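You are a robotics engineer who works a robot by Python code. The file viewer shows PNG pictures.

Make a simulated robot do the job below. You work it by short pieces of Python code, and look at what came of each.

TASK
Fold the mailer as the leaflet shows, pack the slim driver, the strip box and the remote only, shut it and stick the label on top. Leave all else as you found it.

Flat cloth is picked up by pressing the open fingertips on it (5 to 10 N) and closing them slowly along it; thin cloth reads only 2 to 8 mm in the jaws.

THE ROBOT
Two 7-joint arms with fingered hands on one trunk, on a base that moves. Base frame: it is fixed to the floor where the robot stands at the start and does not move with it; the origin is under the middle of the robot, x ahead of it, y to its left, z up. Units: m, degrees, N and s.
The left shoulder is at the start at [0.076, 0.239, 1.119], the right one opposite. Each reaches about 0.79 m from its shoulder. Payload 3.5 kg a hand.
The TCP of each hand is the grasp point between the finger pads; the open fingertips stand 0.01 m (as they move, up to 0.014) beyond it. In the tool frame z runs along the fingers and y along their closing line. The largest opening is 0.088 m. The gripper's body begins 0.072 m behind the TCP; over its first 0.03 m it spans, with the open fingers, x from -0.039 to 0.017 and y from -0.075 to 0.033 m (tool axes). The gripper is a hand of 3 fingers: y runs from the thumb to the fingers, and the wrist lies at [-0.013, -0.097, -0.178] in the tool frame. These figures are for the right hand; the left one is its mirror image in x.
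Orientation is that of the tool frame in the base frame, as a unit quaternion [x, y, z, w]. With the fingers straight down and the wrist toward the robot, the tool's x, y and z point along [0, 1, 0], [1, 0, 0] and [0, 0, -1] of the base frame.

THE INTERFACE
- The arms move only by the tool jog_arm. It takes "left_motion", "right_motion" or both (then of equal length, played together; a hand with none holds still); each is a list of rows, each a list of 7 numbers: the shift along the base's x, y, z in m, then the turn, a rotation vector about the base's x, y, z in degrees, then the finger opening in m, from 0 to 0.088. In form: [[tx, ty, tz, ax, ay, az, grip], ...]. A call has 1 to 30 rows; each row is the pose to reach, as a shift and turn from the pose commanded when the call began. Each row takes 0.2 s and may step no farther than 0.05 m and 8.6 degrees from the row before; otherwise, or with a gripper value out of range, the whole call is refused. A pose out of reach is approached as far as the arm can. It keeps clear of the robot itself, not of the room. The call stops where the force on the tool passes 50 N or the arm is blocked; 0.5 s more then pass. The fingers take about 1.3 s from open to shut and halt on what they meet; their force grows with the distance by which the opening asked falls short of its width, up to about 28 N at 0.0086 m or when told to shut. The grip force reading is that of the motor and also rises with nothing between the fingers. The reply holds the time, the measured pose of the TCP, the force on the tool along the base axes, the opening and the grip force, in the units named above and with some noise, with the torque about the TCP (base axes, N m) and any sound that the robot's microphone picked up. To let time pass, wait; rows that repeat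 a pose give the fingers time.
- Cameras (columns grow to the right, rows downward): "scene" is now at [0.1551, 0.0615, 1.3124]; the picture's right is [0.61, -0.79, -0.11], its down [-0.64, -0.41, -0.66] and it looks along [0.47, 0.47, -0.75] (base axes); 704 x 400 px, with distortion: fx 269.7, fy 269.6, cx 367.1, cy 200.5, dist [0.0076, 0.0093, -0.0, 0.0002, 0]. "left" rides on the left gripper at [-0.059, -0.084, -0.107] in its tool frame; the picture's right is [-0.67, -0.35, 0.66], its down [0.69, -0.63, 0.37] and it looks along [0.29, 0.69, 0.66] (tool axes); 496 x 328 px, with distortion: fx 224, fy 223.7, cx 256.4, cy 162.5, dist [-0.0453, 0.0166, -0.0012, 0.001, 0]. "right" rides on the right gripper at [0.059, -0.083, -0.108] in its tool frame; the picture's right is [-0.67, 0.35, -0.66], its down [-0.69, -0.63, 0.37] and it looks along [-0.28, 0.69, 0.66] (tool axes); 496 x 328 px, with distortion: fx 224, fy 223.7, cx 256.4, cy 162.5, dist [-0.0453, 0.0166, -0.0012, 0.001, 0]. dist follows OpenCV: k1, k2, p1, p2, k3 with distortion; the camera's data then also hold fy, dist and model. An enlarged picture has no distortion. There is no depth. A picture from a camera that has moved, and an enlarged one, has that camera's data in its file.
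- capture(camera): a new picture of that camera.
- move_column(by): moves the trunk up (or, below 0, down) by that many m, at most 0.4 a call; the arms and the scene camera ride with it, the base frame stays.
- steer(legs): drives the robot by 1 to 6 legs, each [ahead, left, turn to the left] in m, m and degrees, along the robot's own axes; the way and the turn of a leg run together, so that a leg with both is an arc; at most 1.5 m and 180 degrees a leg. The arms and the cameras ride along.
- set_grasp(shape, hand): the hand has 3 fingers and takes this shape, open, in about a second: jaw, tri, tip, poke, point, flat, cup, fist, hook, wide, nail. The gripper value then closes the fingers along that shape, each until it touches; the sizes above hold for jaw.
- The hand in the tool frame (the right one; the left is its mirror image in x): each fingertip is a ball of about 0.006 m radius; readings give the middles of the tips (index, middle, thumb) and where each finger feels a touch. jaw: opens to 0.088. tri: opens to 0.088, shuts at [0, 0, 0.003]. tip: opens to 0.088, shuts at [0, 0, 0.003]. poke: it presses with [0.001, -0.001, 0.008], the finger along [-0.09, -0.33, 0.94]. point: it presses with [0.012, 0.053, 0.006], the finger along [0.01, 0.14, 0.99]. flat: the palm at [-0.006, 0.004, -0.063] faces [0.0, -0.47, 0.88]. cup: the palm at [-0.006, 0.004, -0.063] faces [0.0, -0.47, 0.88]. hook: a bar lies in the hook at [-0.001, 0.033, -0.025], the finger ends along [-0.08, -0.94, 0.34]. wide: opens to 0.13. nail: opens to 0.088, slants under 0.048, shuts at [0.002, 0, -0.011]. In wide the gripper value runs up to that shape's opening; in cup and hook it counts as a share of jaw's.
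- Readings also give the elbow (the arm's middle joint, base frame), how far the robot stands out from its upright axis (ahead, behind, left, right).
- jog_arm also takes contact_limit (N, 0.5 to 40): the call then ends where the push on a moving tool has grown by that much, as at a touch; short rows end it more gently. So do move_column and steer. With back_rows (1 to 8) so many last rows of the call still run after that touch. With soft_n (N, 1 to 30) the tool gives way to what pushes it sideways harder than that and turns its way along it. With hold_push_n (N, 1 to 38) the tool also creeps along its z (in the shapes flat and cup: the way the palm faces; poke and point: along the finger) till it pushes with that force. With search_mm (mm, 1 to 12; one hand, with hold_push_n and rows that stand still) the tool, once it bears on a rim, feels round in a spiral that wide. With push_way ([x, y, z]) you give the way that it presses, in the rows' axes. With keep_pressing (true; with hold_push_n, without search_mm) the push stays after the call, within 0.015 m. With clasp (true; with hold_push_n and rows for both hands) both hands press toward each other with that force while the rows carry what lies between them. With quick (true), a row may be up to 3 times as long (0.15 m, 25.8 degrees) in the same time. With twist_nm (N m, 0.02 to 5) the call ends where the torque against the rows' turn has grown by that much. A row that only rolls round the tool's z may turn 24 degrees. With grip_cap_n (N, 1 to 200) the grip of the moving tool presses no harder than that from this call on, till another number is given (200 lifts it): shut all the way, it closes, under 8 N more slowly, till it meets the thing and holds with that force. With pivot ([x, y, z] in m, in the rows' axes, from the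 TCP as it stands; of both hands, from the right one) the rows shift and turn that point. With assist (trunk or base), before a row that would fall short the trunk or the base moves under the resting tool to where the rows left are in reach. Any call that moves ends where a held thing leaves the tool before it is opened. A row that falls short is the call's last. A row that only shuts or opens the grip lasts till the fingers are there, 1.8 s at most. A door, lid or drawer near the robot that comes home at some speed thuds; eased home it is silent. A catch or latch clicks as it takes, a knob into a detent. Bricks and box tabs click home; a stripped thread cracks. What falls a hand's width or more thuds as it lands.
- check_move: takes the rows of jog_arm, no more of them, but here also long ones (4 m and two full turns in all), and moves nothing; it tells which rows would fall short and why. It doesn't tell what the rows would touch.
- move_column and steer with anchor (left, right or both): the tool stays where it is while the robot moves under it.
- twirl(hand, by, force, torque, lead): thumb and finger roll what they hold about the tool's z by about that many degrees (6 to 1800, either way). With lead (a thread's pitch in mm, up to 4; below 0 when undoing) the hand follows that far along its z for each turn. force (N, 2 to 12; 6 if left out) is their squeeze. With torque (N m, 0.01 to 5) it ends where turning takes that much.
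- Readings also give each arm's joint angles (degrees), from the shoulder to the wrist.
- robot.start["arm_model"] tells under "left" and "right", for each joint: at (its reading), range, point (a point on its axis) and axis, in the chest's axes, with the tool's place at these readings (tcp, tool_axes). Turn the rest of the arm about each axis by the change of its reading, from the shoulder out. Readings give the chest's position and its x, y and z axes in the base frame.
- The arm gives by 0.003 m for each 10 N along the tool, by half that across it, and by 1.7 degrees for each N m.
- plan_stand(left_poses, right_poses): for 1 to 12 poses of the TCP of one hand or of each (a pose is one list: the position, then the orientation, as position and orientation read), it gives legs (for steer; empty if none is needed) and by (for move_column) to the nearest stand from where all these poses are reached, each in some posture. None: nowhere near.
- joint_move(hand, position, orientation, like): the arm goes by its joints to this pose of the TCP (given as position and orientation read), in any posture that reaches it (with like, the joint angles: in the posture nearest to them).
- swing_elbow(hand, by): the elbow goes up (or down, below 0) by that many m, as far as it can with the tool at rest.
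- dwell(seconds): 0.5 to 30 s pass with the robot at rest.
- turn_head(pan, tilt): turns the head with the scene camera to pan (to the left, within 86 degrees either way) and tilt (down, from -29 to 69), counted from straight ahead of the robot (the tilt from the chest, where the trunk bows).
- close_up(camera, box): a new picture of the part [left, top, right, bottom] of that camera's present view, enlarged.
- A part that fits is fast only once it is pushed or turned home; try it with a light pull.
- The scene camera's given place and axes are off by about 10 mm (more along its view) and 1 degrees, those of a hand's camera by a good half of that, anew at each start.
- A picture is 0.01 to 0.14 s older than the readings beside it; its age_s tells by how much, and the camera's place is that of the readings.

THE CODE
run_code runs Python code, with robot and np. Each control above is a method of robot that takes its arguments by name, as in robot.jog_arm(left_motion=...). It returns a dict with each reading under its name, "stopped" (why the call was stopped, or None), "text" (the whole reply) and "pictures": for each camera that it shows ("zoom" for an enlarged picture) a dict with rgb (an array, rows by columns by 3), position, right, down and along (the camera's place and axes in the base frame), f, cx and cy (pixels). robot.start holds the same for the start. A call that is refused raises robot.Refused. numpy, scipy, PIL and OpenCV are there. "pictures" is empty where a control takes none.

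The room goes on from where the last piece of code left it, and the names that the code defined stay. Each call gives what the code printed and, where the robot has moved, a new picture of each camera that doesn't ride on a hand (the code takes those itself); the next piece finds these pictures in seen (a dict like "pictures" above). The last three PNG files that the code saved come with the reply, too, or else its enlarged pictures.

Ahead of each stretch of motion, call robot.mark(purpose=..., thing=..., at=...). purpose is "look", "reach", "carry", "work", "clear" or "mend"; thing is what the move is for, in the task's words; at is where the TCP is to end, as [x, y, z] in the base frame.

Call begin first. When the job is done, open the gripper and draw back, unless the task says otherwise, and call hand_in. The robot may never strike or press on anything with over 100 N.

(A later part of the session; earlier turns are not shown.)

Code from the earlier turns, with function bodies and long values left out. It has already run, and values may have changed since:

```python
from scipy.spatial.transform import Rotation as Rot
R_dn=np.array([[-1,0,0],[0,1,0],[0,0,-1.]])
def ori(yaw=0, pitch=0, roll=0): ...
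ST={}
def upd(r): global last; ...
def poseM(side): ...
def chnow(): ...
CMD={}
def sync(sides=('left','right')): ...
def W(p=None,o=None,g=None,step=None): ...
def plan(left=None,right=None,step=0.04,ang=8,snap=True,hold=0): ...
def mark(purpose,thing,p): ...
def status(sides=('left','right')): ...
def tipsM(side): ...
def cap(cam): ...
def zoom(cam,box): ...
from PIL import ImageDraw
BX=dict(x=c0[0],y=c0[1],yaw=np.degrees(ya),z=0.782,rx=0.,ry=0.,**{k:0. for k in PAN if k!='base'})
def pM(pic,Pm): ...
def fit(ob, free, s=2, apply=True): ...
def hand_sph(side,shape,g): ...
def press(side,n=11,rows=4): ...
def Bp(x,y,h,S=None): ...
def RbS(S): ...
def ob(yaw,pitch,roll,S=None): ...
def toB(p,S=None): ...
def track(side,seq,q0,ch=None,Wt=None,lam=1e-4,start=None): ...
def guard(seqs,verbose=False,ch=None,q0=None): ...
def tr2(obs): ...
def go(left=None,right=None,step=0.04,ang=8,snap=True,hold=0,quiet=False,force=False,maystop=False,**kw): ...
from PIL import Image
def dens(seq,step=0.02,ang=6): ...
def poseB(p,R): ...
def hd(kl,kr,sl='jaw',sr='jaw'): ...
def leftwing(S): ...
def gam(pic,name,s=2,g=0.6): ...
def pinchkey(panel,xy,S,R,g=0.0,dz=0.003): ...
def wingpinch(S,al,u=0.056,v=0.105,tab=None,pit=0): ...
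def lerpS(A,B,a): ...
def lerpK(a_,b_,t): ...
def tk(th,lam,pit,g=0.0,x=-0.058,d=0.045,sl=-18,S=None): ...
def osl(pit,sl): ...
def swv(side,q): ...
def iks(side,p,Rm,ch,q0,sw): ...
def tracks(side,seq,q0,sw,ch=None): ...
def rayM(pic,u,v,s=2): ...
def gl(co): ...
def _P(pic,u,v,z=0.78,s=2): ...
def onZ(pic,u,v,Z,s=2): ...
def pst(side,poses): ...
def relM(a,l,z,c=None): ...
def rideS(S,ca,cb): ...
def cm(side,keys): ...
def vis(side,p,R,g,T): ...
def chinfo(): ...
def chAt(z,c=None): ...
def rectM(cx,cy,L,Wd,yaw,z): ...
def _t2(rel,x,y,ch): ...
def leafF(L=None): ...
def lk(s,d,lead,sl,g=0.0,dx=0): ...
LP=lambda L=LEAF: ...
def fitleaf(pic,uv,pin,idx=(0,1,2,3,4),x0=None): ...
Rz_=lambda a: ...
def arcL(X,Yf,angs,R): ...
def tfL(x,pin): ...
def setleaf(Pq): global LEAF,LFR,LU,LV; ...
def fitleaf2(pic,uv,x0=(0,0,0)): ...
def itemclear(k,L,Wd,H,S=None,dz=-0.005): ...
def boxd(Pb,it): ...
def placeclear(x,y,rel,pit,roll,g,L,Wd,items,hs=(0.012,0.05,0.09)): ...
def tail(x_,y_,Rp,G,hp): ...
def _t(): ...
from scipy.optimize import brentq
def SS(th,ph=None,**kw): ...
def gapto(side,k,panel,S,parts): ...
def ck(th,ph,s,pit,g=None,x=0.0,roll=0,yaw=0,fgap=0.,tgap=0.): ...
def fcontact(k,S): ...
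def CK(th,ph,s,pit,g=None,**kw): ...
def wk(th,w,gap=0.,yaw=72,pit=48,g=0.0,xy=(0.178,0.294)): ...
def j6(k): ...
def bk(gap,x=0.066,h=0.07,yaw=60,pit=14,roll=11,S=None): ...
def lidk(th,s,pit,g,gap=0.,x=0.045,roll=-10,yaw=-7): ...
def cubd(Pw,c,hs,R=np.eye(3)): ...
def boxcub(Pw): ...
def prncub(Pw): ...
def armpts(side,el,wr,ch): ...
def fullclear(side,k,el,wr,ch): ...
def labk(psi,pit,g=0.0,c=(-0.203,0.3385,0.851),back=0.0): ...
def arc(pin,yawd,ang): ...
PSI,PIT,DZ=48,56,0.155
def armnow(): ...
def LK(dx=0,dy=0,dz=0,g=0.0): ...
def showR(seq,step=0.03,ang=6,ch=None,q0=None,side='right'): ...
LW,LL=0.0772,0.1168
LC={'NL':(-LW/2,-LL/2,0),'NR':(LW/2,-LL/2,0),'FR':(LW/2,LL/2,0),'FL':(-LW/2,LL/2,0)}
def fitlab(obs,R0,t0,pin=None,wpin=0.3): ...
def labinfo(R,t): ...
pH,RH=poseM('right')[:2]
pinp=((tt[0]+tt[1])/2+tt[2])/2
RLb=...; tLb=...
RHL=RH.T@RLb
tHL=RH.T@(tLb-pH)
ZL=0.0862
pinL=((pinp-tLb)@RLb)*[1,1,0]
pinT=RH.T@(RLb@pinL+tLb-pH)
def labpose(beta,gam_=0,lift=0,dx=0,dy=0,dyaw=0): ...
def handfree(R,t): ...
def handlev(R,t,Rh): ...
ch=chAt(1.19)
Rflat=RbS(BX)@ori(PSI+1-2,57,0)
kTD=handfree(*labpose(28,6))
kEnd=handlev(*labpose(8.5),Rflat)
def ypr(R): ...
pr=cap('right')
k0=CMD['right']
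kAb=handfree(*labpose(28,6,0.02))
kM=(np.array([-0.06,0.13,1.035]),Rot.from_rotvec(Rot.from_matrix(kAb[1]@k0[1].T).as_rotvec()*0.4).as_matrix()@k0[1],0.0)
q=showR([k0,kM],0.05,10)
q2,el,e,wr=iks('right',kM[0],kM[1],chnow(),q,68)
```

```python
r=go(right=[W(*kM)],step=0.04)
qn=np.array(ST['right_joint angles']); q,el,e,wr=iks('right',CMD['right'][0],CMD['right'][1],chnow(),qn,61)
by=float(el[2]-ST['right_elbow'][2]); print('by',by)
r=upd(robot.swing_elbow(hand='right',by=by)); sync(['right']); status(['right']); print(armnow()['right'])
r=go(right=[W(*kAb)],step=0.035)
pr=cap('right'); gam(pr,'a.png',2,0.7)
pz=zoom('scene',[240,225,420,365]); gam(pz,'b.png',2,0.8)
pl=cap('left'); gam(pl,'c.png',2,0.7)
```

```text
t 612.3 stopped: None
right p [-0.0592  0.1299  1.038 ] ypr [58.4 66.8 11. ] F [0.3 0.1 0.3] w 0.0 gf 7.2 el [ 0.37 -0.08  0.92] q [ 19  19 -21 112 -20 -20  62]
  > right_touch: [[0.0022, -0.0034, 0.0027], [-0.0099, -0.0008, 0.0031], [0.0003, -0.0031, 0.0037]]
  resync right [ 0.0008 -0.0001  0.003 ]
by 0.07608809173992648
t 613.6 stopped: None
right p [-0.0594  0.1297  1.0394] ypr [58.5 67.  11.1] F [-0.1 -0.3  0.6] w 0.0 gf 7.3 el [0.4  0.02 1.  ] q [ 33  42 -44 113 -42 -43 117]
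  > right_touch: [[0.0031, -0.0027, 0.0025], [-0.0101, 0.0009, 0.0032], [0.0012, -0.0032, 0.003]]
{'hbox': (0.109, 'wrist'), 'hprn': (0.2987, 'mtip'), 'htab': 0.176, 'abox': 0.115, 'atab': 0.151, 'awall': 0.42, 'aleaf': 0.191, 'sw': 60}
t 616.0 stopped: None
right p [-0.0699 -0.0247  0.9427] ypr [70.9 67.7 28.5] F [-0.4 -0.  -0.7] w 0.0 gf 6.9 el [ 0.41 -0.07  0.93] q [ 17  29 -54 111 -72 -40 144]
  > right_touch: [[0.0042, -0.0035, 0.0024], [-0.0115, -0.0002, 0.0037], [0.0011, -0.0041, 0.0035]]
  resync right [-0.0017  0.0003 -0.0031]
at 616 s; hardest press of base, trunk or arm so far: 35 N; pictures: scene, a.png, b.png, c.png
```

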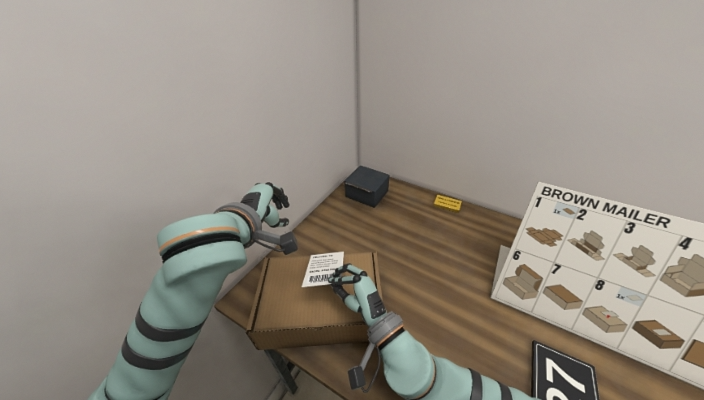

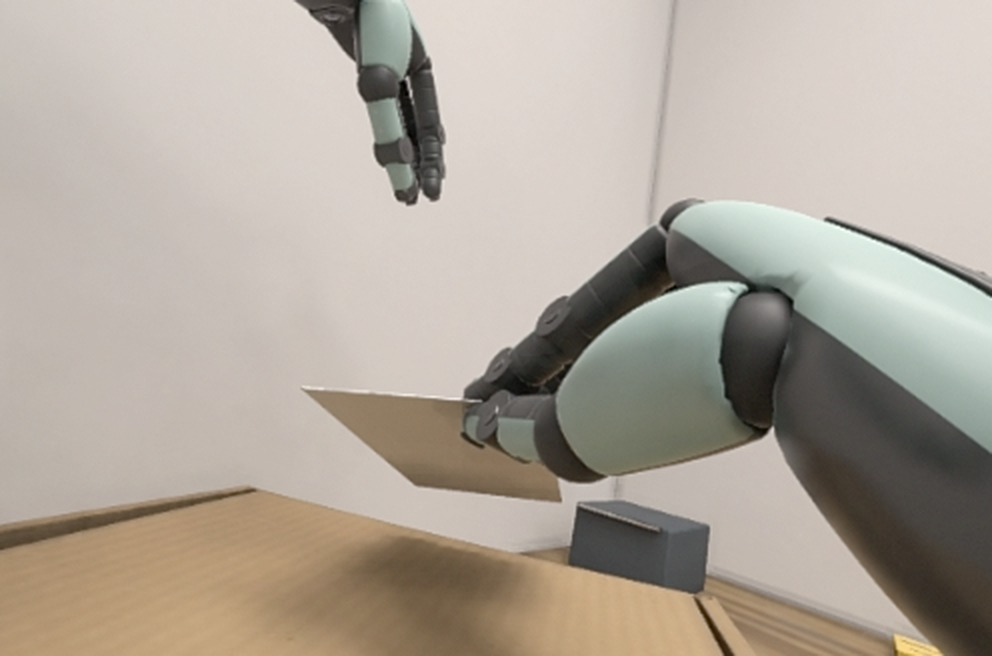

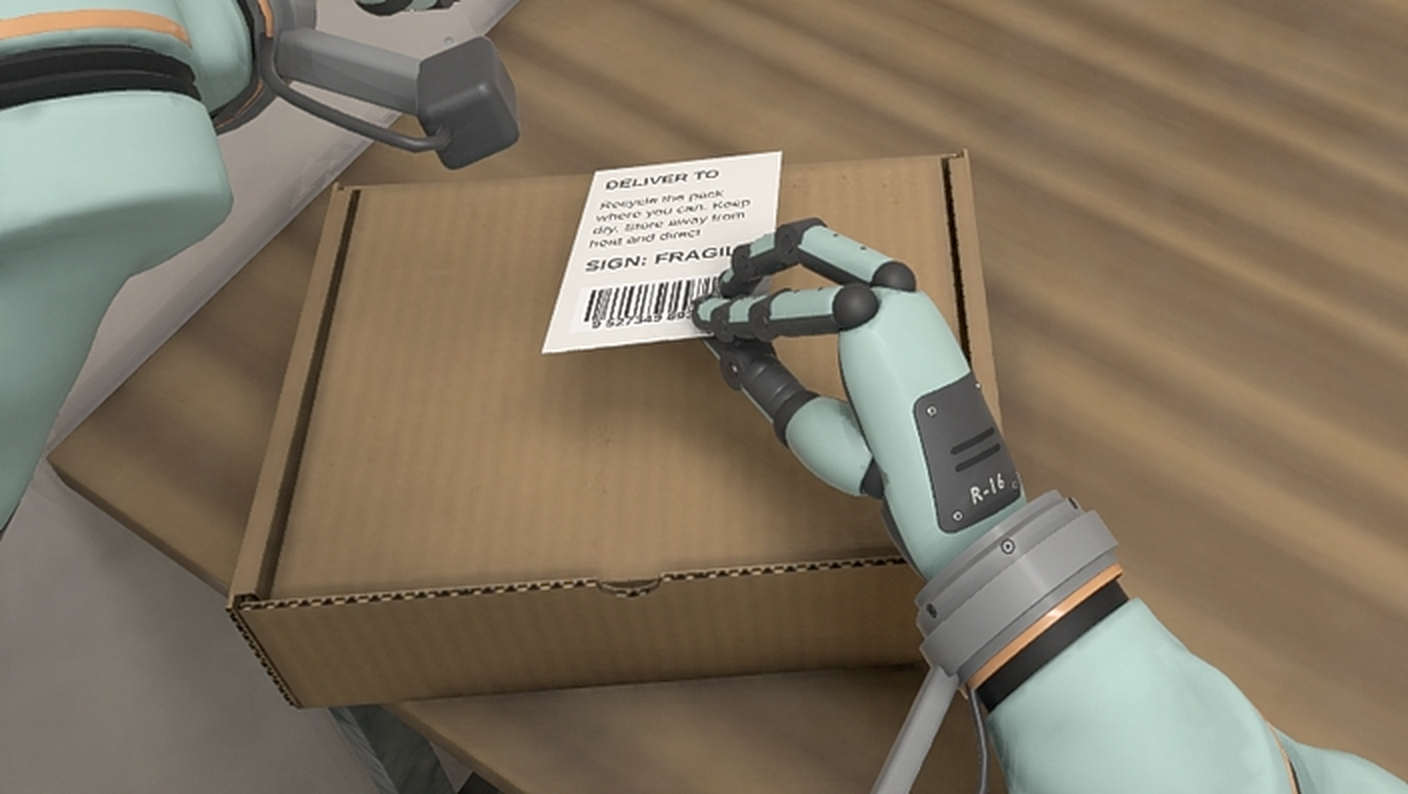

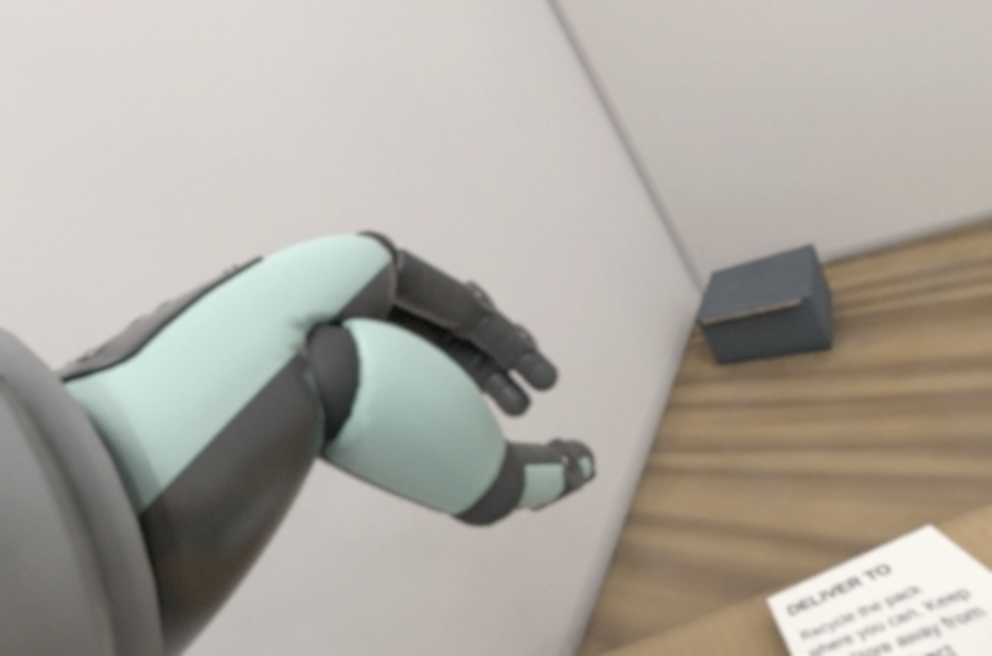

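```python
fit([(pz,'fw',(-0.13,-0.1735),(242,606)),(pz,'fw',(-0.13,-0.0878),(305,708)),(pz,'lid',(0.1227,0.174),(941,155)),(pz,'lid',(-0.1227,0.174),(362,187)),(pz,'fw',(0,-0.1635),(630,595)),(pr,'lid',(-0.1227,0.174),(256,489)),(pr,'lid',(0.1227,0.174),(694,595))],['x','y','yaw'])
pH,RH=poseM('right')[:2]; tt=tipsM('right'); pinp=((tt[0]+tt[1])/2+tt[2])/2
R0,t0=labpose(28,6,0.02)
RLb,tLb=fitlab([(pz,'FL',(595,171)),(pz,'FR',(781,152)),(pz,'NL',(542,352)),(pr,'NL',(301,387)),(pr,'FL',(414,485)),(pr,'FR',(561,502)),(pl,'FL',(766,600)),(pl,'FR',(930,525))],R0,t0,pinp)
def labB(R,t):
    print('rel box yaw,tiltx,tilty',Rot.from_matrix(RbS(BX).T@R).as_euler('ZXY',degrees=True).round(1),'centre',toB(t).round(4),{k:toB(R@np.array(v)+t).round(4).tolist() for k,v in LC.items()})
labB(RLb,tLb); print('tips in label frame',((tt-tLb)@RLb).round(4))
RHL=RH.T@RLb; tHL=RH.T@(tLb-pH); pinL=((pinp-tLb)@RLb)*[1,1,0]; pinT=RH.T@(RLb@pinL+tLb-pH); print(RHL.round(3),pinL.round(4),pinT.round(4))
for uv in [(256,489),(694,595)]: pass
print('lid hinge tri',toB(tr2([(pz,362,187),(pr,256,489)])[0]).round(4),toB(tr2([(pz,941,155),(pr,694,595)])[0]).round(4))
```

```text
{'x': -0.1166, 'y': -0.018, 'yaw': 32.259} res mm [-0.3  1.  -0.6  0.9 -1.  -0.2  0.1 -0.6  0.8 -0.5  6.1  4.  -1.8  3.2]
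res mm [-0.4 -0.1  1.1 -0.9 -0.5  1.4 -0.2 -1.2  1.9  0.5  3.3  1.1 -2.   1.6
 -1.2  0.8 -0.3]
rel box yaw,tiltx,tilty [ -2.1 -21.4  -5.5] centre [0.0164 0.0117 0.1405] {'NL': [-0.024, -0.0426, 0.1583], 'NR': [0.0529, -0.0427, 0.1653], 'FR': [0.0568, 0.066, 0.1227], 'FL': [-0.0201, 0.0661, 0.1158]}
tips in label frame [[ 0.0167 -0.0478  0.0023]
 [ 0.0254 -0.0361  0.0035]
 [ 0.0177 -0.0449 -0.0047]]
[[-0.64  -0.708  0.3  ]
 [ 0.181  0.24   0.954]
 [-0.747  0.665 -0.026]] [ 0.0194 -0.0434 -0.    ] [-0.001  -0.0011  0.0032]
lid hinge tri [-0.1224  0.0821  0.0906] [0.1232 0.0848 0.0898]
at 616 s; hardest press of base, trunk or arm so far: 35 N; pictures: none, as the robot has not moved
```

```python
ZL=0.0878
def twist(Rl,Rh):
    A=Rh.T@Rl; n0=RHL[:,2]; n1=A[:,2]; ax=np.cross(n0,n1); Q=Rot.from_rotvec(ax/np.linalg.norm(ax)*np.arccos(np.clip(n0@n1,-1,1))).as_matrix()
    return np.degrees(Rot.from_matrix((Q@RHL).T@A).as_rotvec()[2])
print('twist vs pick-up',twist(Rz_(-1.0),ori(48.3,56.1,0)))
kTD=handfree(*labpose(22,3)); print('TD',toB(kTD[0]).round(4),ypr(kTD[1]))
seq=[CMD['right'],handfree(*labpose(22,3,0.006)),kTD]
for b,pit,ro in [(17,67,20),(12.5,62,13),(8.5,57,7)]:
    Rl,tl=labpose(b); y=brentq(lambda y:twist(Rl,ori(y,pit,ro)),55,105); k=handlev(Rl,tl,ori(y,pit,ro)); seq.append(k); print(b,round(y,1),toB(k[0]).round(4))
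showR(seq,0.03,10)
Pn,Rn,Nn=hand_sph('right','jaw',0.0)
for k in seq[2:]:
    Pw=Pn@k[1].T+k[0]; d=boxcub(Pw)-Rn; print({str(n):round(float(d[Nn==n].min()),4) for n in ('ttip','thumb','palm','wrist','cam')})
```

```text
twist vs pick-up -6.52320512582614
TD [ 0.0412 -0.0374  0.1313] [72.6 68.9 30.8]
17 75.1 [ 0.0409 -0.0409  0.12  ]
12.5 75.4 [ 0.0406 -0.043   0.1125]
8.5 75.5 [ 0.0403 -0.0443  0.1056]
[-0.07  -0.025  0.943] [ 18  29 -54 110 -73 -40 145] sw 44  [ 0.41 -0.07  0.93] {'hbox': (0.032, 'wrist'), 'abox': 0.052}
[-0.062 -0.028  0.919] [ 16  29 -56 106 -82 -41 157] sw 45  [ 0.41 -0.07  0.93] {'hbox': (0.017, 'wrist'), 'htab': 0.048, 'abox': 0.051, 'atab': 0.052}
[-0.062 -0.028  0.913] [ 16  29 -56 105 -84 -42 159] sw 46  [ 0.41 -0.07  0.93] {'hbox': (0.013, 'wrist'), 'htab': 0.042, 'abox': 0.05, 'atab': 0.046}
[-0.061 -0.029  0.908] [ 18  31 -58 105 -86 -41 157] sw 49  [ 0.41 -0.06  0.93] {'hbox': (0.011, 'wrist'), 'htab': 0.039, 'abox': 0.049, 'atab': 0.043}
[-0.06  -0.031  0.902] [ 19  33 -59 104 -87 -40 155] sw 53  [ 0.42 -0.05  0.94] {'hbox': (0.008, 'wrist'), 'htab': 0.037, 'abox': 0.048, 'atab': 0.041}
[-0.059 -0.033  0.895] [ 20  35 -59 106 -82 -34 142] sw 55  [ 0.42 -0.04  0.95] {'hbox': (0.006, 'thumb'), 'htab': 0.048, 'abox': 0.05, 'atab': 0.052}
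[-0.059 -0.034  0.888] [ 21  36 -59 109 -70 -31 124] sw 56  [ 0.42 -0.04  0.95] {'hbox': (0.004, 'thumb'), 'abox': 0.052}
{'ttip': 0.0287, 'thumb': 0.0207, 'palm': 0.0239, 'wrist': 0.0135, 'cam': 0.0727}
{'ttip': 0.0173, 'thumb': 0.01, 'palm': 0.0195, 'wrist': 0.0082, 'cam': 0.0669}
{'ttip': 0.0112, 'thumb': 0.0063, 'palm': 0.0234, 'wrist': 0.0105, 'cam': 0.0667}
{'ttip': 0.0043, 'thumb': 0.0036, 'palm': 0.0284, 'wrist': 0.014, 'cam': 0.0677}
at 616 s; hardest press of base, trunk or arm so far: 35 N; pictures: none, as the robot has not moved
```

```python
r=go(right=[W(*seq[1],0.012),W(*seq[2],0.005),W(*seq[3],0.005),W(*seq[4],0.004)],contact_limit=4,maystop=True,hold=1)
pr=cap('right'); gam(pr,'a.png',2,0.7)
pz=zoom('scene',[240,225,420,365]); gam(pz,'b.png',2,0.8)
def drawtarget(name,pic):
    im=Image.open(name); dr=ImageDraw.Draw(im); R,t=labpose(0)
    c=[(pM(pic,R@np.array(LC[k])+t)[0]+.5)*2-.5 for k in ('NL','NR','FR','FL','NL')]
    dr.line([tuple(p) for p in c],fill=(255,0,0),width=1); im.save(name)
drawtarget('b.png',pz); drawtarget('a.png',pr)
```

```text
t 618.9 stopped: None
right p [-0.0585 -0.0322  0.8964] ypr [75.6 61.9 13.1] F [ 1.1 -0.1  0.2] w 0.0 gf 7.5 el [ 0.42 -0.04  0.95] q [ 20  35 -59 108 -81 -34 140]
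  > right_touch: [[0.0057, -0.0025, 0.0037], [-0.0102, 0.0011, 0.0051], [0.0021, -0.0027, 0.0026]]
at 619 s; hardest press of base, trunk or arm so far: 35 N; pictures: scene, b.png, a.png
```

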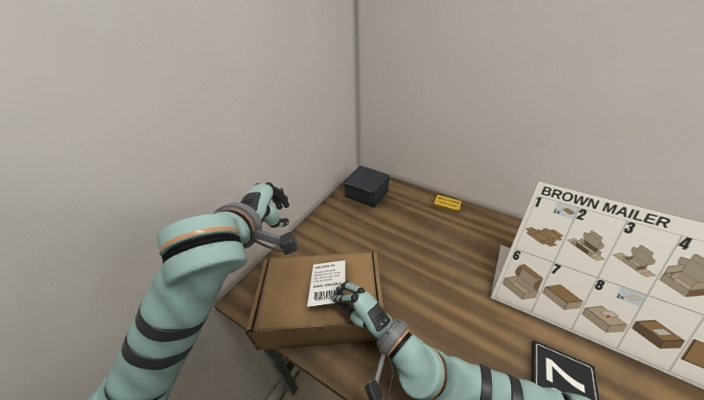

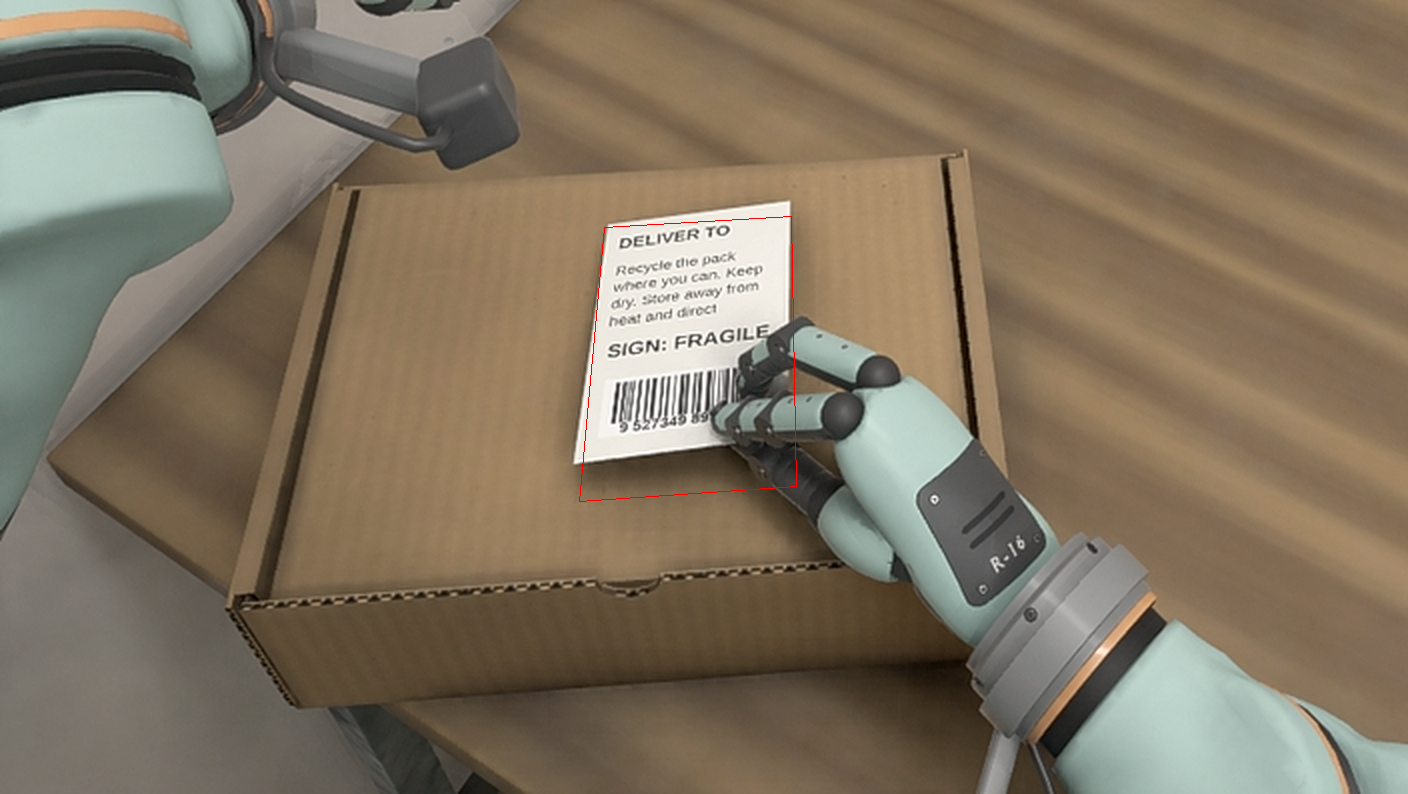

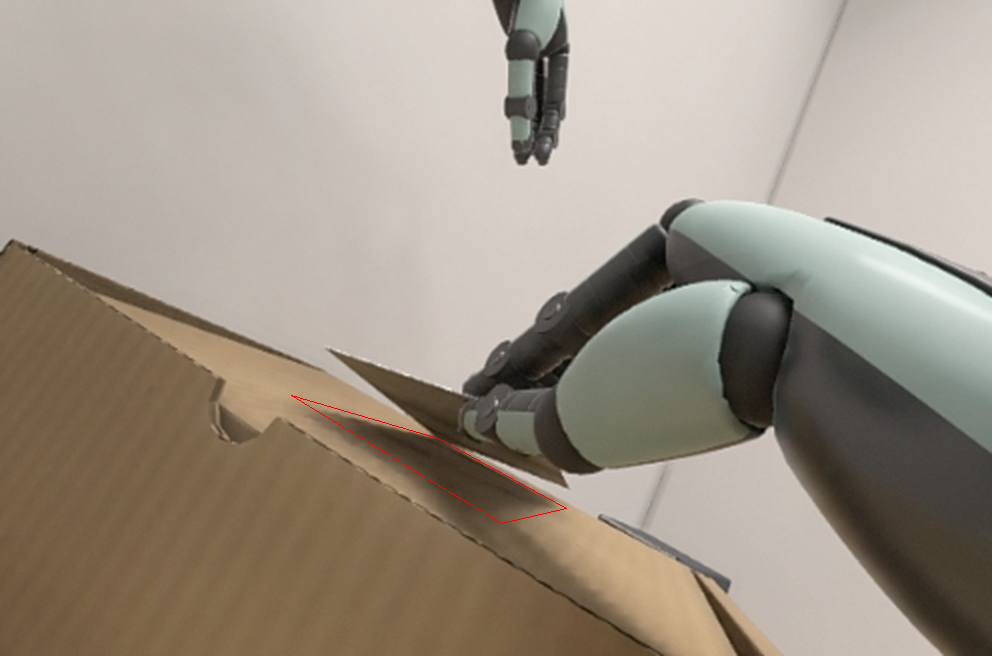

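```python
pH,RH=poseM('right')[:2]; tt=tipsM('right'); pinp=((tt[0]+tt[1])/2+tt[2])/2
R0,t0=labpose(12.5,6)
RLb,tLb=fitlab([(pz,'FL',(607,224)),(pz,'FR',(790,201)),(pz,'NL',(573,463)),(pr,'NL',(328,348)),(pr,'FL',(436,436)),(pr,'FR',(569,489))],R0,t0,pinp)
labB(RLb,tLb); print('tips in label frame',((tt-tLb)@RLb).round(4)); print('tips box',[toB(t).round(4) for t in tt])
kE=seq[5]
def ptk(x,y,h,yaw=-32,pit=25,roll=-12,g=0.02):
    # left key with the lowest finger ball touching height h at (x,y)
    R=ob(yaw,pit,roll); Pn,Rn,Nn=hand_sph('left','jaw',g); Pw=Pn@R.T; i=np.argmin(Pw[:,2]-Rn)
    return (Bp(x,y,h)-Pw[i]+[0,0,Rn[i]],R,g),str(Nn[i])
for yaw,pit,roll,g in [(-32,10,-12,0.0),(-32,0,-12,0.0),(-25,0,-20,0.0),(-32,15,-10,0.0),(-40,10,-10,0.0),(-30,25,-15,0.0)]:
    k,n=ptk(0.02,0.045,0.093,yaw,pit,roll,g); o=track('left',dens([CMD['left'],k],0.03,6),np.array(ST['left_joint angles'])); q,el,e,wr=o[-1]
    print(yaw,pit,roll,n,hd(k,kE),q.round(),el.round(2),{a:b for a,b in fullclear('left',k,el,wr,chnow()).items() if a in('abox','awall')})
```

```text
res mm [-2.  -0.  -1.2 -1.1 -0.2  1.4  0.  -1.   1.6  1.3  1.4  1.4  0.2]
rel box yaw,tiltx,tilty [ 0.2 -9.3 -6.1] centre [0.0191 0.0032 0.1014] {'NL': [-0.019, -0.0552, 0.1067], 'NR': [0.0577, -0.0536, 0.1149], 'FR': [0.0573, 0.0617, 0.096], 'FL': [-0.0195, 0.0601, 0.0879]}
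tips in label frame [[ 0.0163 -0.0496  0.0048]
 [ 0.0261 -0.0376  0.0048]
 [ 0.0206 -0.0484 -0.0038]]
tips box [array([ 0.035 , -0.0446,  0.1158]), array([ 0.0447, -0.0326,  0.1149]), array([ 0.0401, -0.0447,  0.1077])]
-32 10 -12 ttip (np.float64(0.052), 'cam', 'index') [ 39.  24. -35.  95.  57. -68.  37.] [-0.21 -0.37  0.98] {'abox': np.float64(0.101), 'awall': np.float64(0.08)}
-32 0 -12 mtip (np.float64(0.053), 'thumb', 'mid') [ 41.  20. -32.  93.  65. -85.  40.] [-0.2  -0.35  0.98] {'abox': np.float64(0.106), 'awall': np.float64(0.092)}
-25 0 -20 mtip (np.float64(0.054), 'thumb', 'mtip') [ 39.  18. -28.  93.  65. -83.  45.] [-0.19 -0.35  0.97] {'abox': np.float64(0.101), 'awall': np.float64(0.1)}
-32 15 -10 ttip (np.float64(0.047), 'cam', 'index') [ 38.  26. -38.  98.  50. -62.  39.] [-0.22 -0.38  0.98] {'abox': np.float64(0.098), 'awall': np.float64(0.075)}
-40 10 -10 ttip (np.float64(0.06), 'cam', 'index') [ 41.  25. -37.  93.  65. -67.  27.] [-0.22 -0.36  0.99] {'abox': np.float64(0.106), 'awall': np.float64(0.07)}
-30 25 -15 ttip (np.float64(0.047), 'cam', 'index') [ 33.  29. -40. 101.  38. -45.  44.] [-0.22 -0.41  0.97] {'abox': np.float64(0.071), 'awall': np.float64(0.073)}
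at 619 s; hardest press of base, trunk or arm so far: 35 N; pictures: none, as the robot has not moved
```

```python
kE=(seq[5][0]+RbS(BX)@[0.0005,-0.0015,-0.001],seq[5][1],0.0)
kL,n=ptk(0.018,0.043,0.104,-25,0,-12,0.0); kL2=(kL[0]+[0,0,0.03],kL[1],0.0)
sq=plan([W(*kL2),W(*kL,0.015)],[W(*kE)],0.035,8,False); guard(sq,True); print(min(hd(a,b)[0] for a,b in zip(sq['left'],sq['right'])))
r=go(left=[W(*kL2),W(*kL,0.015)],right=[W(*kE)],step=0.035,snap=False,maystop=True)
pr=cap('right'); gam(pr,'a.png',2,0.7)
pz=zoom('scene',[240,225,420,365]); gam(pz,'b.png',2,0.8)
drawtarget('b.png',pz); drawtarget('a.png',pr)
print('L',[toB(t).round(4) for t in tipsM('left')],'R',[toB(t).round(4) for t in tipsM('right')])
```

```text
guard left {'wall': np.float64(0.1), 'counter': np.float64(0.604), 'table': np.float64(0.199), 'leaf': np.float64(0.487), 'box': np.float64(0.117)} err 0.000 q end [ 39.  16. -29.  97.  60. -91.  49.] q2 16.0 18.0 q4 97.0 122.0 |q6| 91.0 101.0 el [-0.19 -0.35  0.97]
guard right {'wall': np.float64(0.44), 'counter': np.float64(0.234), 'table': np.float64(0.053), 'leaf': np.float64(0.222), 'box': np.float64(0.065)} err 0.000 q end [ 21.  36. -60. 109. -70. -31. 125.] q2 35.0 36.0 q4 107.0 109.0 |q6| 31.0 33.0 el [ 0.42 -0.04  0.95]
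0.053
t 621.5 stopped: None
left p [-0.113   0.0238  0.8986] ypr [  7.3   0.1 -11.9] F [-0.1 -0.3 -0.2] w 0.0001 gf 28.4 el [-0.18 -0.35  0.97] q [ 39  16 -29  98  59 -93  50]
right p [-0.0569 -0.0354  0.8884] ypr [75.3 57.   6.8] F [-1.3  0.1  0.7] w 0.0 gf 7.1 el [ 0.42 -0.03  0.95] q [ 22  37 -60 110 -69 -32 124]
  > right_touch: [[0.0056, -0.0018, 0.0053], [-0.0127, 0.0032, 0.0092], [0.0013, -0.0059, -0.0029]]
L [array([0.0295, 0.0314, 0.1161]), array([0.0166, 0.0387, 0.1131]), array([0.0252, 0.0378, 0.1169])] R [array([ 0.0358, -0.0474,  0.106 ]), array([ 0.044 , -0.0361,  0.1075]), array([ 0.0407, -0.0482,  0.0995])]
at 621 s; hardest press of base, trunk or arm so far: 35 N; pictures: scene, b.png, a.png
```

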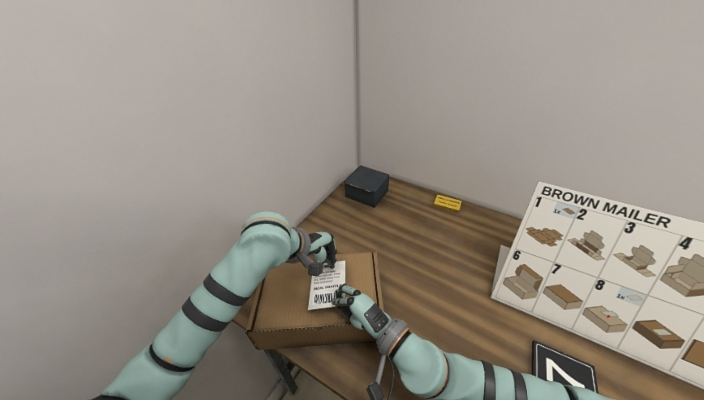

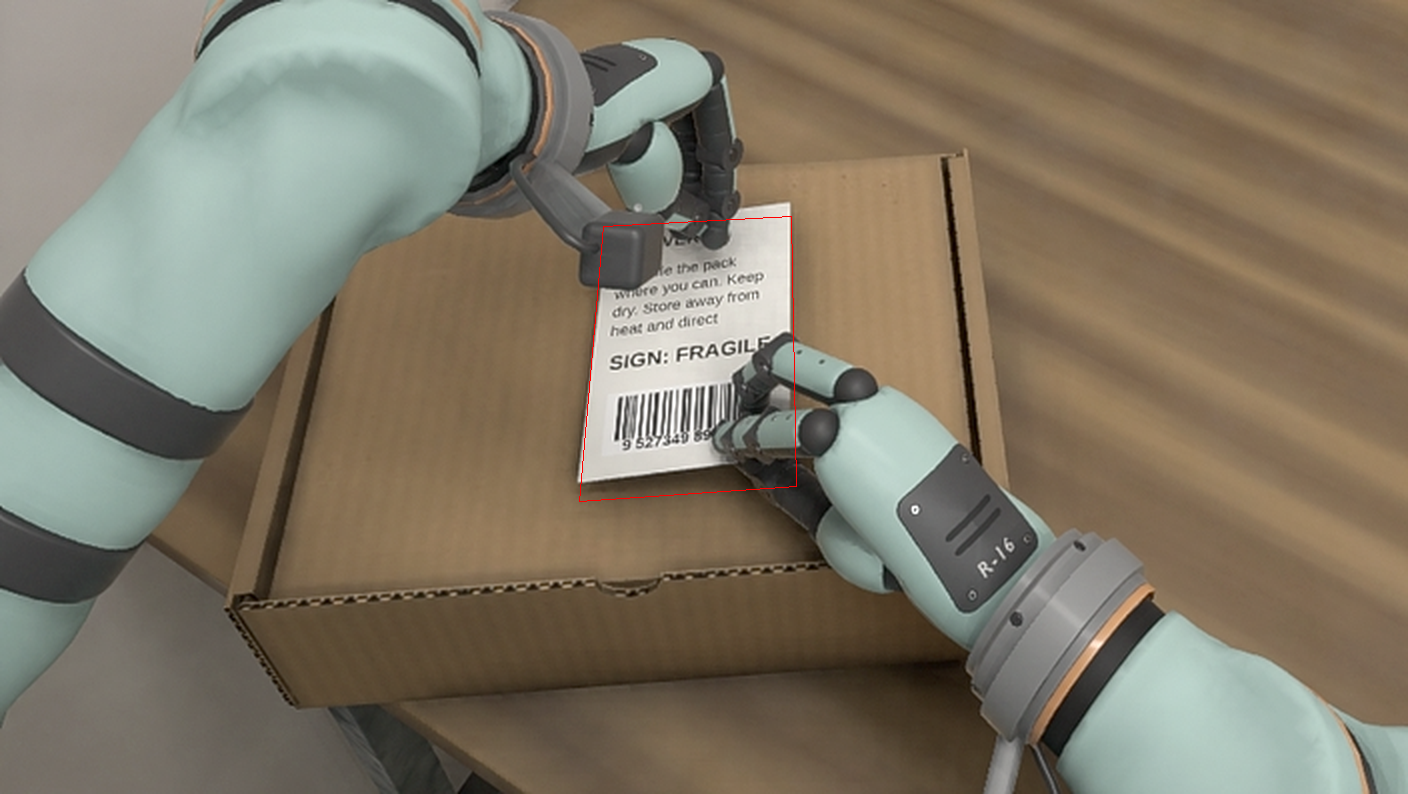

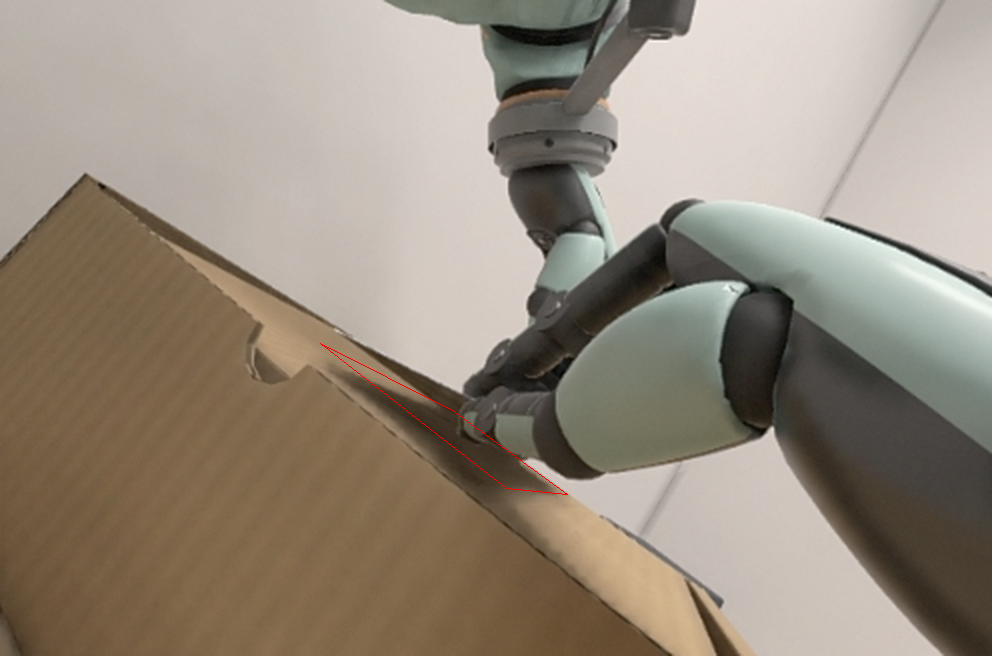

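```python
mark('work','label',Bp(0.022,0.043,0.096))
k=CMD['left']; Rb=RbS(BX)
r=go(left=[W(k[0]+Rb@[0,0.0065,-0.008],k[1],0.0,0.006),W(k[0]+Rb@[0,0.0065,-0.019],k[1],0.0,0.002)],contact_limit=2.0,maystop=True)
print('L',[toB(t).round(4) for t in tipsM('left')])
r=press('left',2.5,4); status(['right'])
print('L',[toB(t).round(4) for t in tipsM('left')],'R',[toB(t).round(4) for t in tipsM('right')])
pr=cap('right'); gam(pr,'a.png',2,0.7)
pz=zoom('scene',[240,225,420,365]); gam(pz,'b.png',2,0.8)
drawtarget('b.png',pz); drawtarget('a.png',pr)
```

```text
t 623.6 stopped: stopped in row 8 (left hand): the force on the tool changed by as much as was asked; the commanded pose now lies on the row's line, as far along as the tool got
left p [-0.1156  0.0294  0.8848] ypr [  7.3   0.1 -11.9] F [-0.3  0.9  0.8] w 0.0001 gf 28.3 el [-0.18 -0.34  0.97] q [ 39  16 -29  95  58 -89  47]
  > right_touch: [[0.0047, -0.0013, 0.0039], [-0.011, 0.0005, 0.0073], [0.0007, -0.0054, -0.0034]]
L [array([0.0304, 0.0375, 0.1023]), array([0.0174, 0.0449, 0.0993]), array([0.0261, 0.0439, 0.1031])]
t 624.6 stopped: None
left p [-0.1155  0.0301  0.8818] ypr [  7.2   0.3 -11.7] F [ 0.4 -0.3  2.3] w 0.0001 gf 27.9 el [-0.18 -0.35  0.96] q [ 39  16 -29  95  57 -89  47]
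  > right_touch: [[0.005, -0.0018, 0.0045], [-0.0088, 0.0004, 0.0046], [0.0013, -0.0056, -0.0033]]
t 624.6 stopped: None
right p [-0.0568 -0.0354  0.8882] ypr [75.4 56.8  6.9] F [ 0.2  0.2 -0.4] w 0.0 gf 6.8 el [ 0.42 -0.03  0.95] q [ 22  37 -60 110 -69 -32 124]
  > right_touch: [[0.005, -0.0018, 0.0045], [-0.0088, 0.0004, 0.0046], [0.0013, -0.0056, -0.0033]]
L [array([0.0308, 0.038 , 0.0992]), array([0.0185, 0.0454, 0.0966]), array([0.0265, 0.0444, 0.1001])] R [array([ 0.0358, -0.0475,  0.1058]), array([ 0.0438, -0.0364,  0.1062]), array([ 0.0414, -0.0493,  0.0999])]
at 625 s; hardest press of base, trunk or arm so far: 35 N; pictures: scene, b.png, a.png
```

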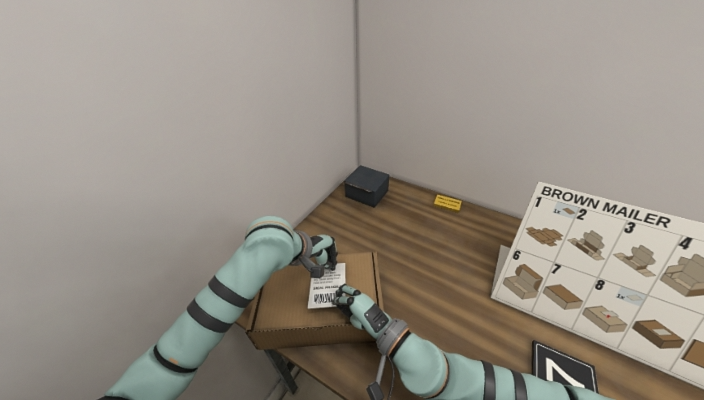

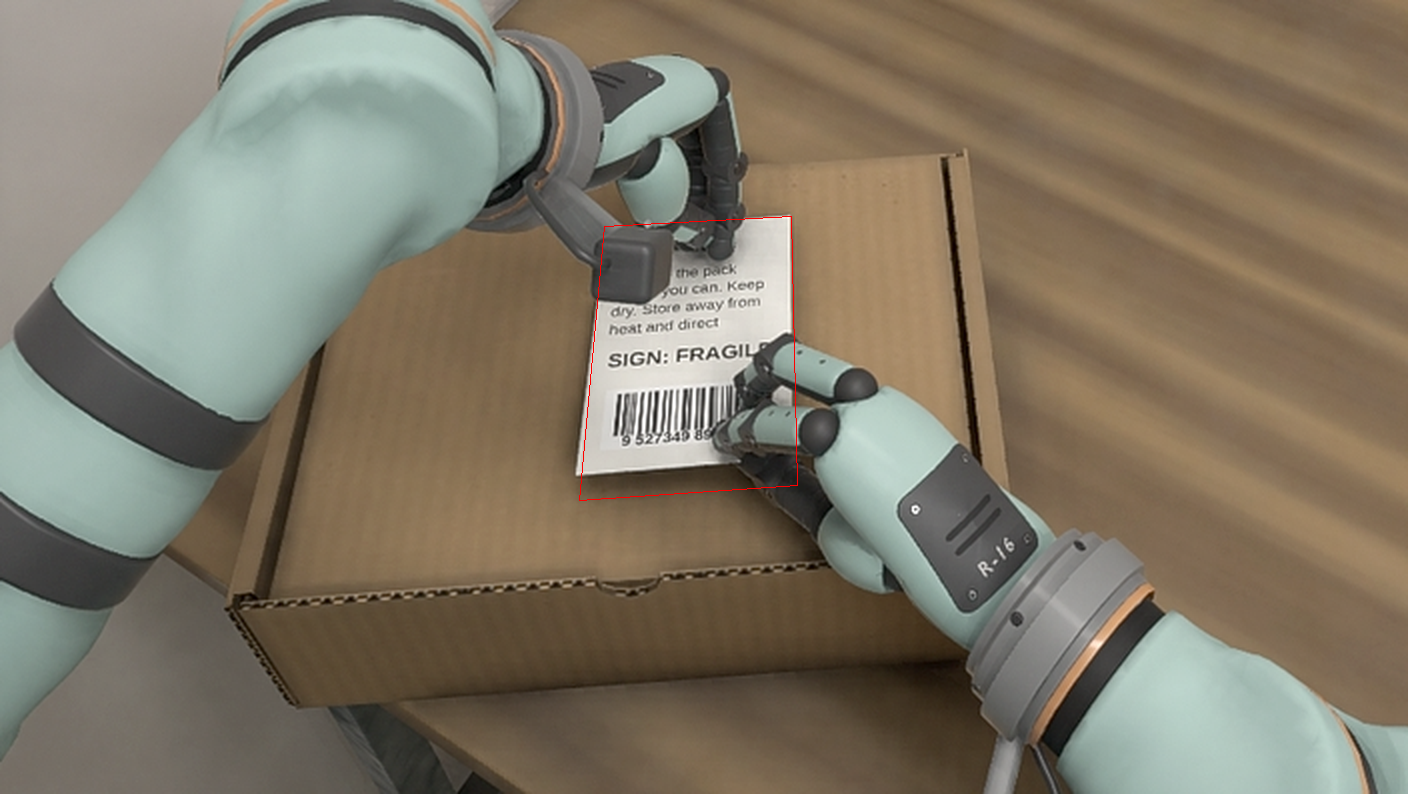

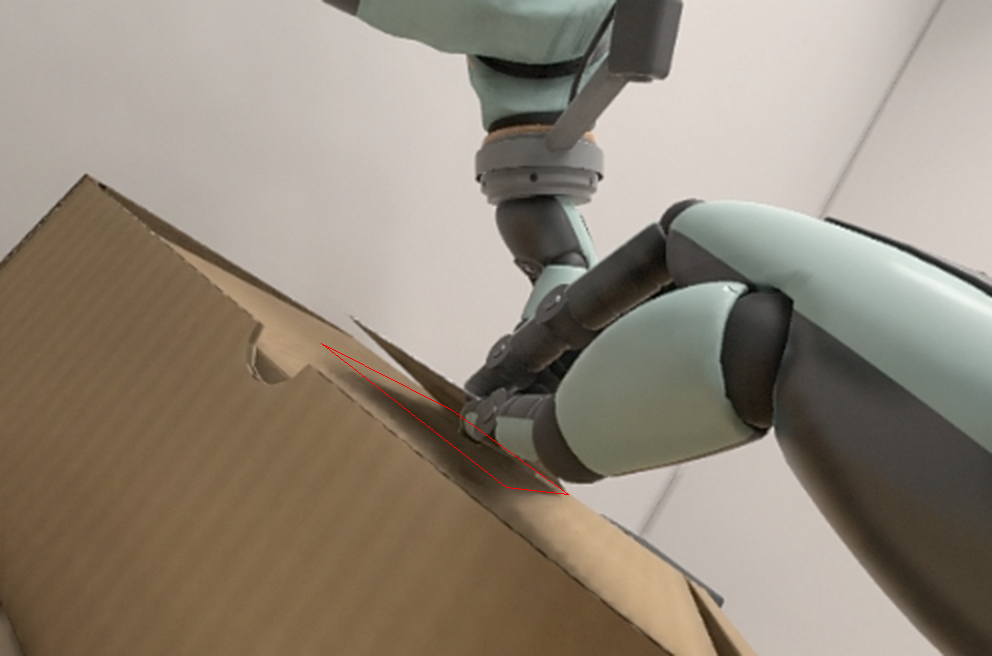

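```python
k=CMD['right']; yt=k[1][:,1]
p1=k[0]+yt*0.007; p2=p1+Rb@[0.012,-0.026,0.0005]; p3=p2+Rb@[0.02,-0.015,0.02]
Pn,Rn,Nn=hand_sph('right','jaw',0.018)
for p in (p1,(p1+p2)/2,p2,p3):
    Pw=Pn@k[1].T+p; d=boxcub(Pw)-Rn; print({str(n):round(float(d[Nn==n].min()),4) for n in ('ttip','thumb','palm','wrist')})
mark('clear','label',p3)
r=go(right=[W(k[0]+yt*0.003,k[1],0.009),W(p1,k[1],0.018),W(p1,k[1],0.018),W(p2,k[1],0.018,0.007),W(p3,k[1],0.018,0.015)],maystop=True); status(['left'])
print('L',[toB(t).round(4) for t in tipsM('left')],'R',[toB(t).round(4) for t in tipsM('right')])
pr=cap('right'); gam(pr,'a.png',2,0.7)
pz=zoom('scene',[240,225,420,365]); gam(pz,'b.png',2,0.8)
drawtarget('b.png',pz); drawtarget('a.png',pr)
```

```text
{'ttip': 0.0031, 'thumb': 0.0058, 'palm': 0.0344, 'wrist': 0.018}
{'ttip': 0.0034, 'thumb': 0.006, 'palm': 0.0403, 'wrist': 0.0285}
{'ttip': 0.0036, 'thumb': 0.0063, 'palm': 0.0485, 'wrist': 0.0401}
{'ttip': 0.0236, 'thumb': 0.0293, 'palm': 0.0758, 'wrist': 0.0687}
t 627.3 stopped: None
right p [-0.0113 -0.0517  0.9146] ypr [75.2 56.7  6.8] F [ 0.7 -0.1  0.3] w 0.0195 gf 0.1 el [ 0.46 -0.03  0.97] q [ 17  44 -60 122 -63 -35 118]
t 627.3 stopped: None
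left p [-0.1158  0.0291  0.8785] ypr [  7.2   0.3 -11.7] F [-0.6 -0.1  2. ] w 0.0001 gf 28.8 el [-0.18 -0.35  0.96] q [ 38  16 -29  95  57 -88  46]
L [array([0.03  , 0.0374, 0.0959]), array([0.018 , 0.0438, 0.0919]), array([0.0257, 0.0438, 0.0968])] R [array([ 0.0613, -0.0787,  0.1438]), array([ 0.0703, -0.0695,  0.1421]), array([ 0.0746, -0.0911,  0.118 ])]
at 627 s; hardest press of base, trunk or arm so far: 35 N; pictures: scene, b.png, a.png
```

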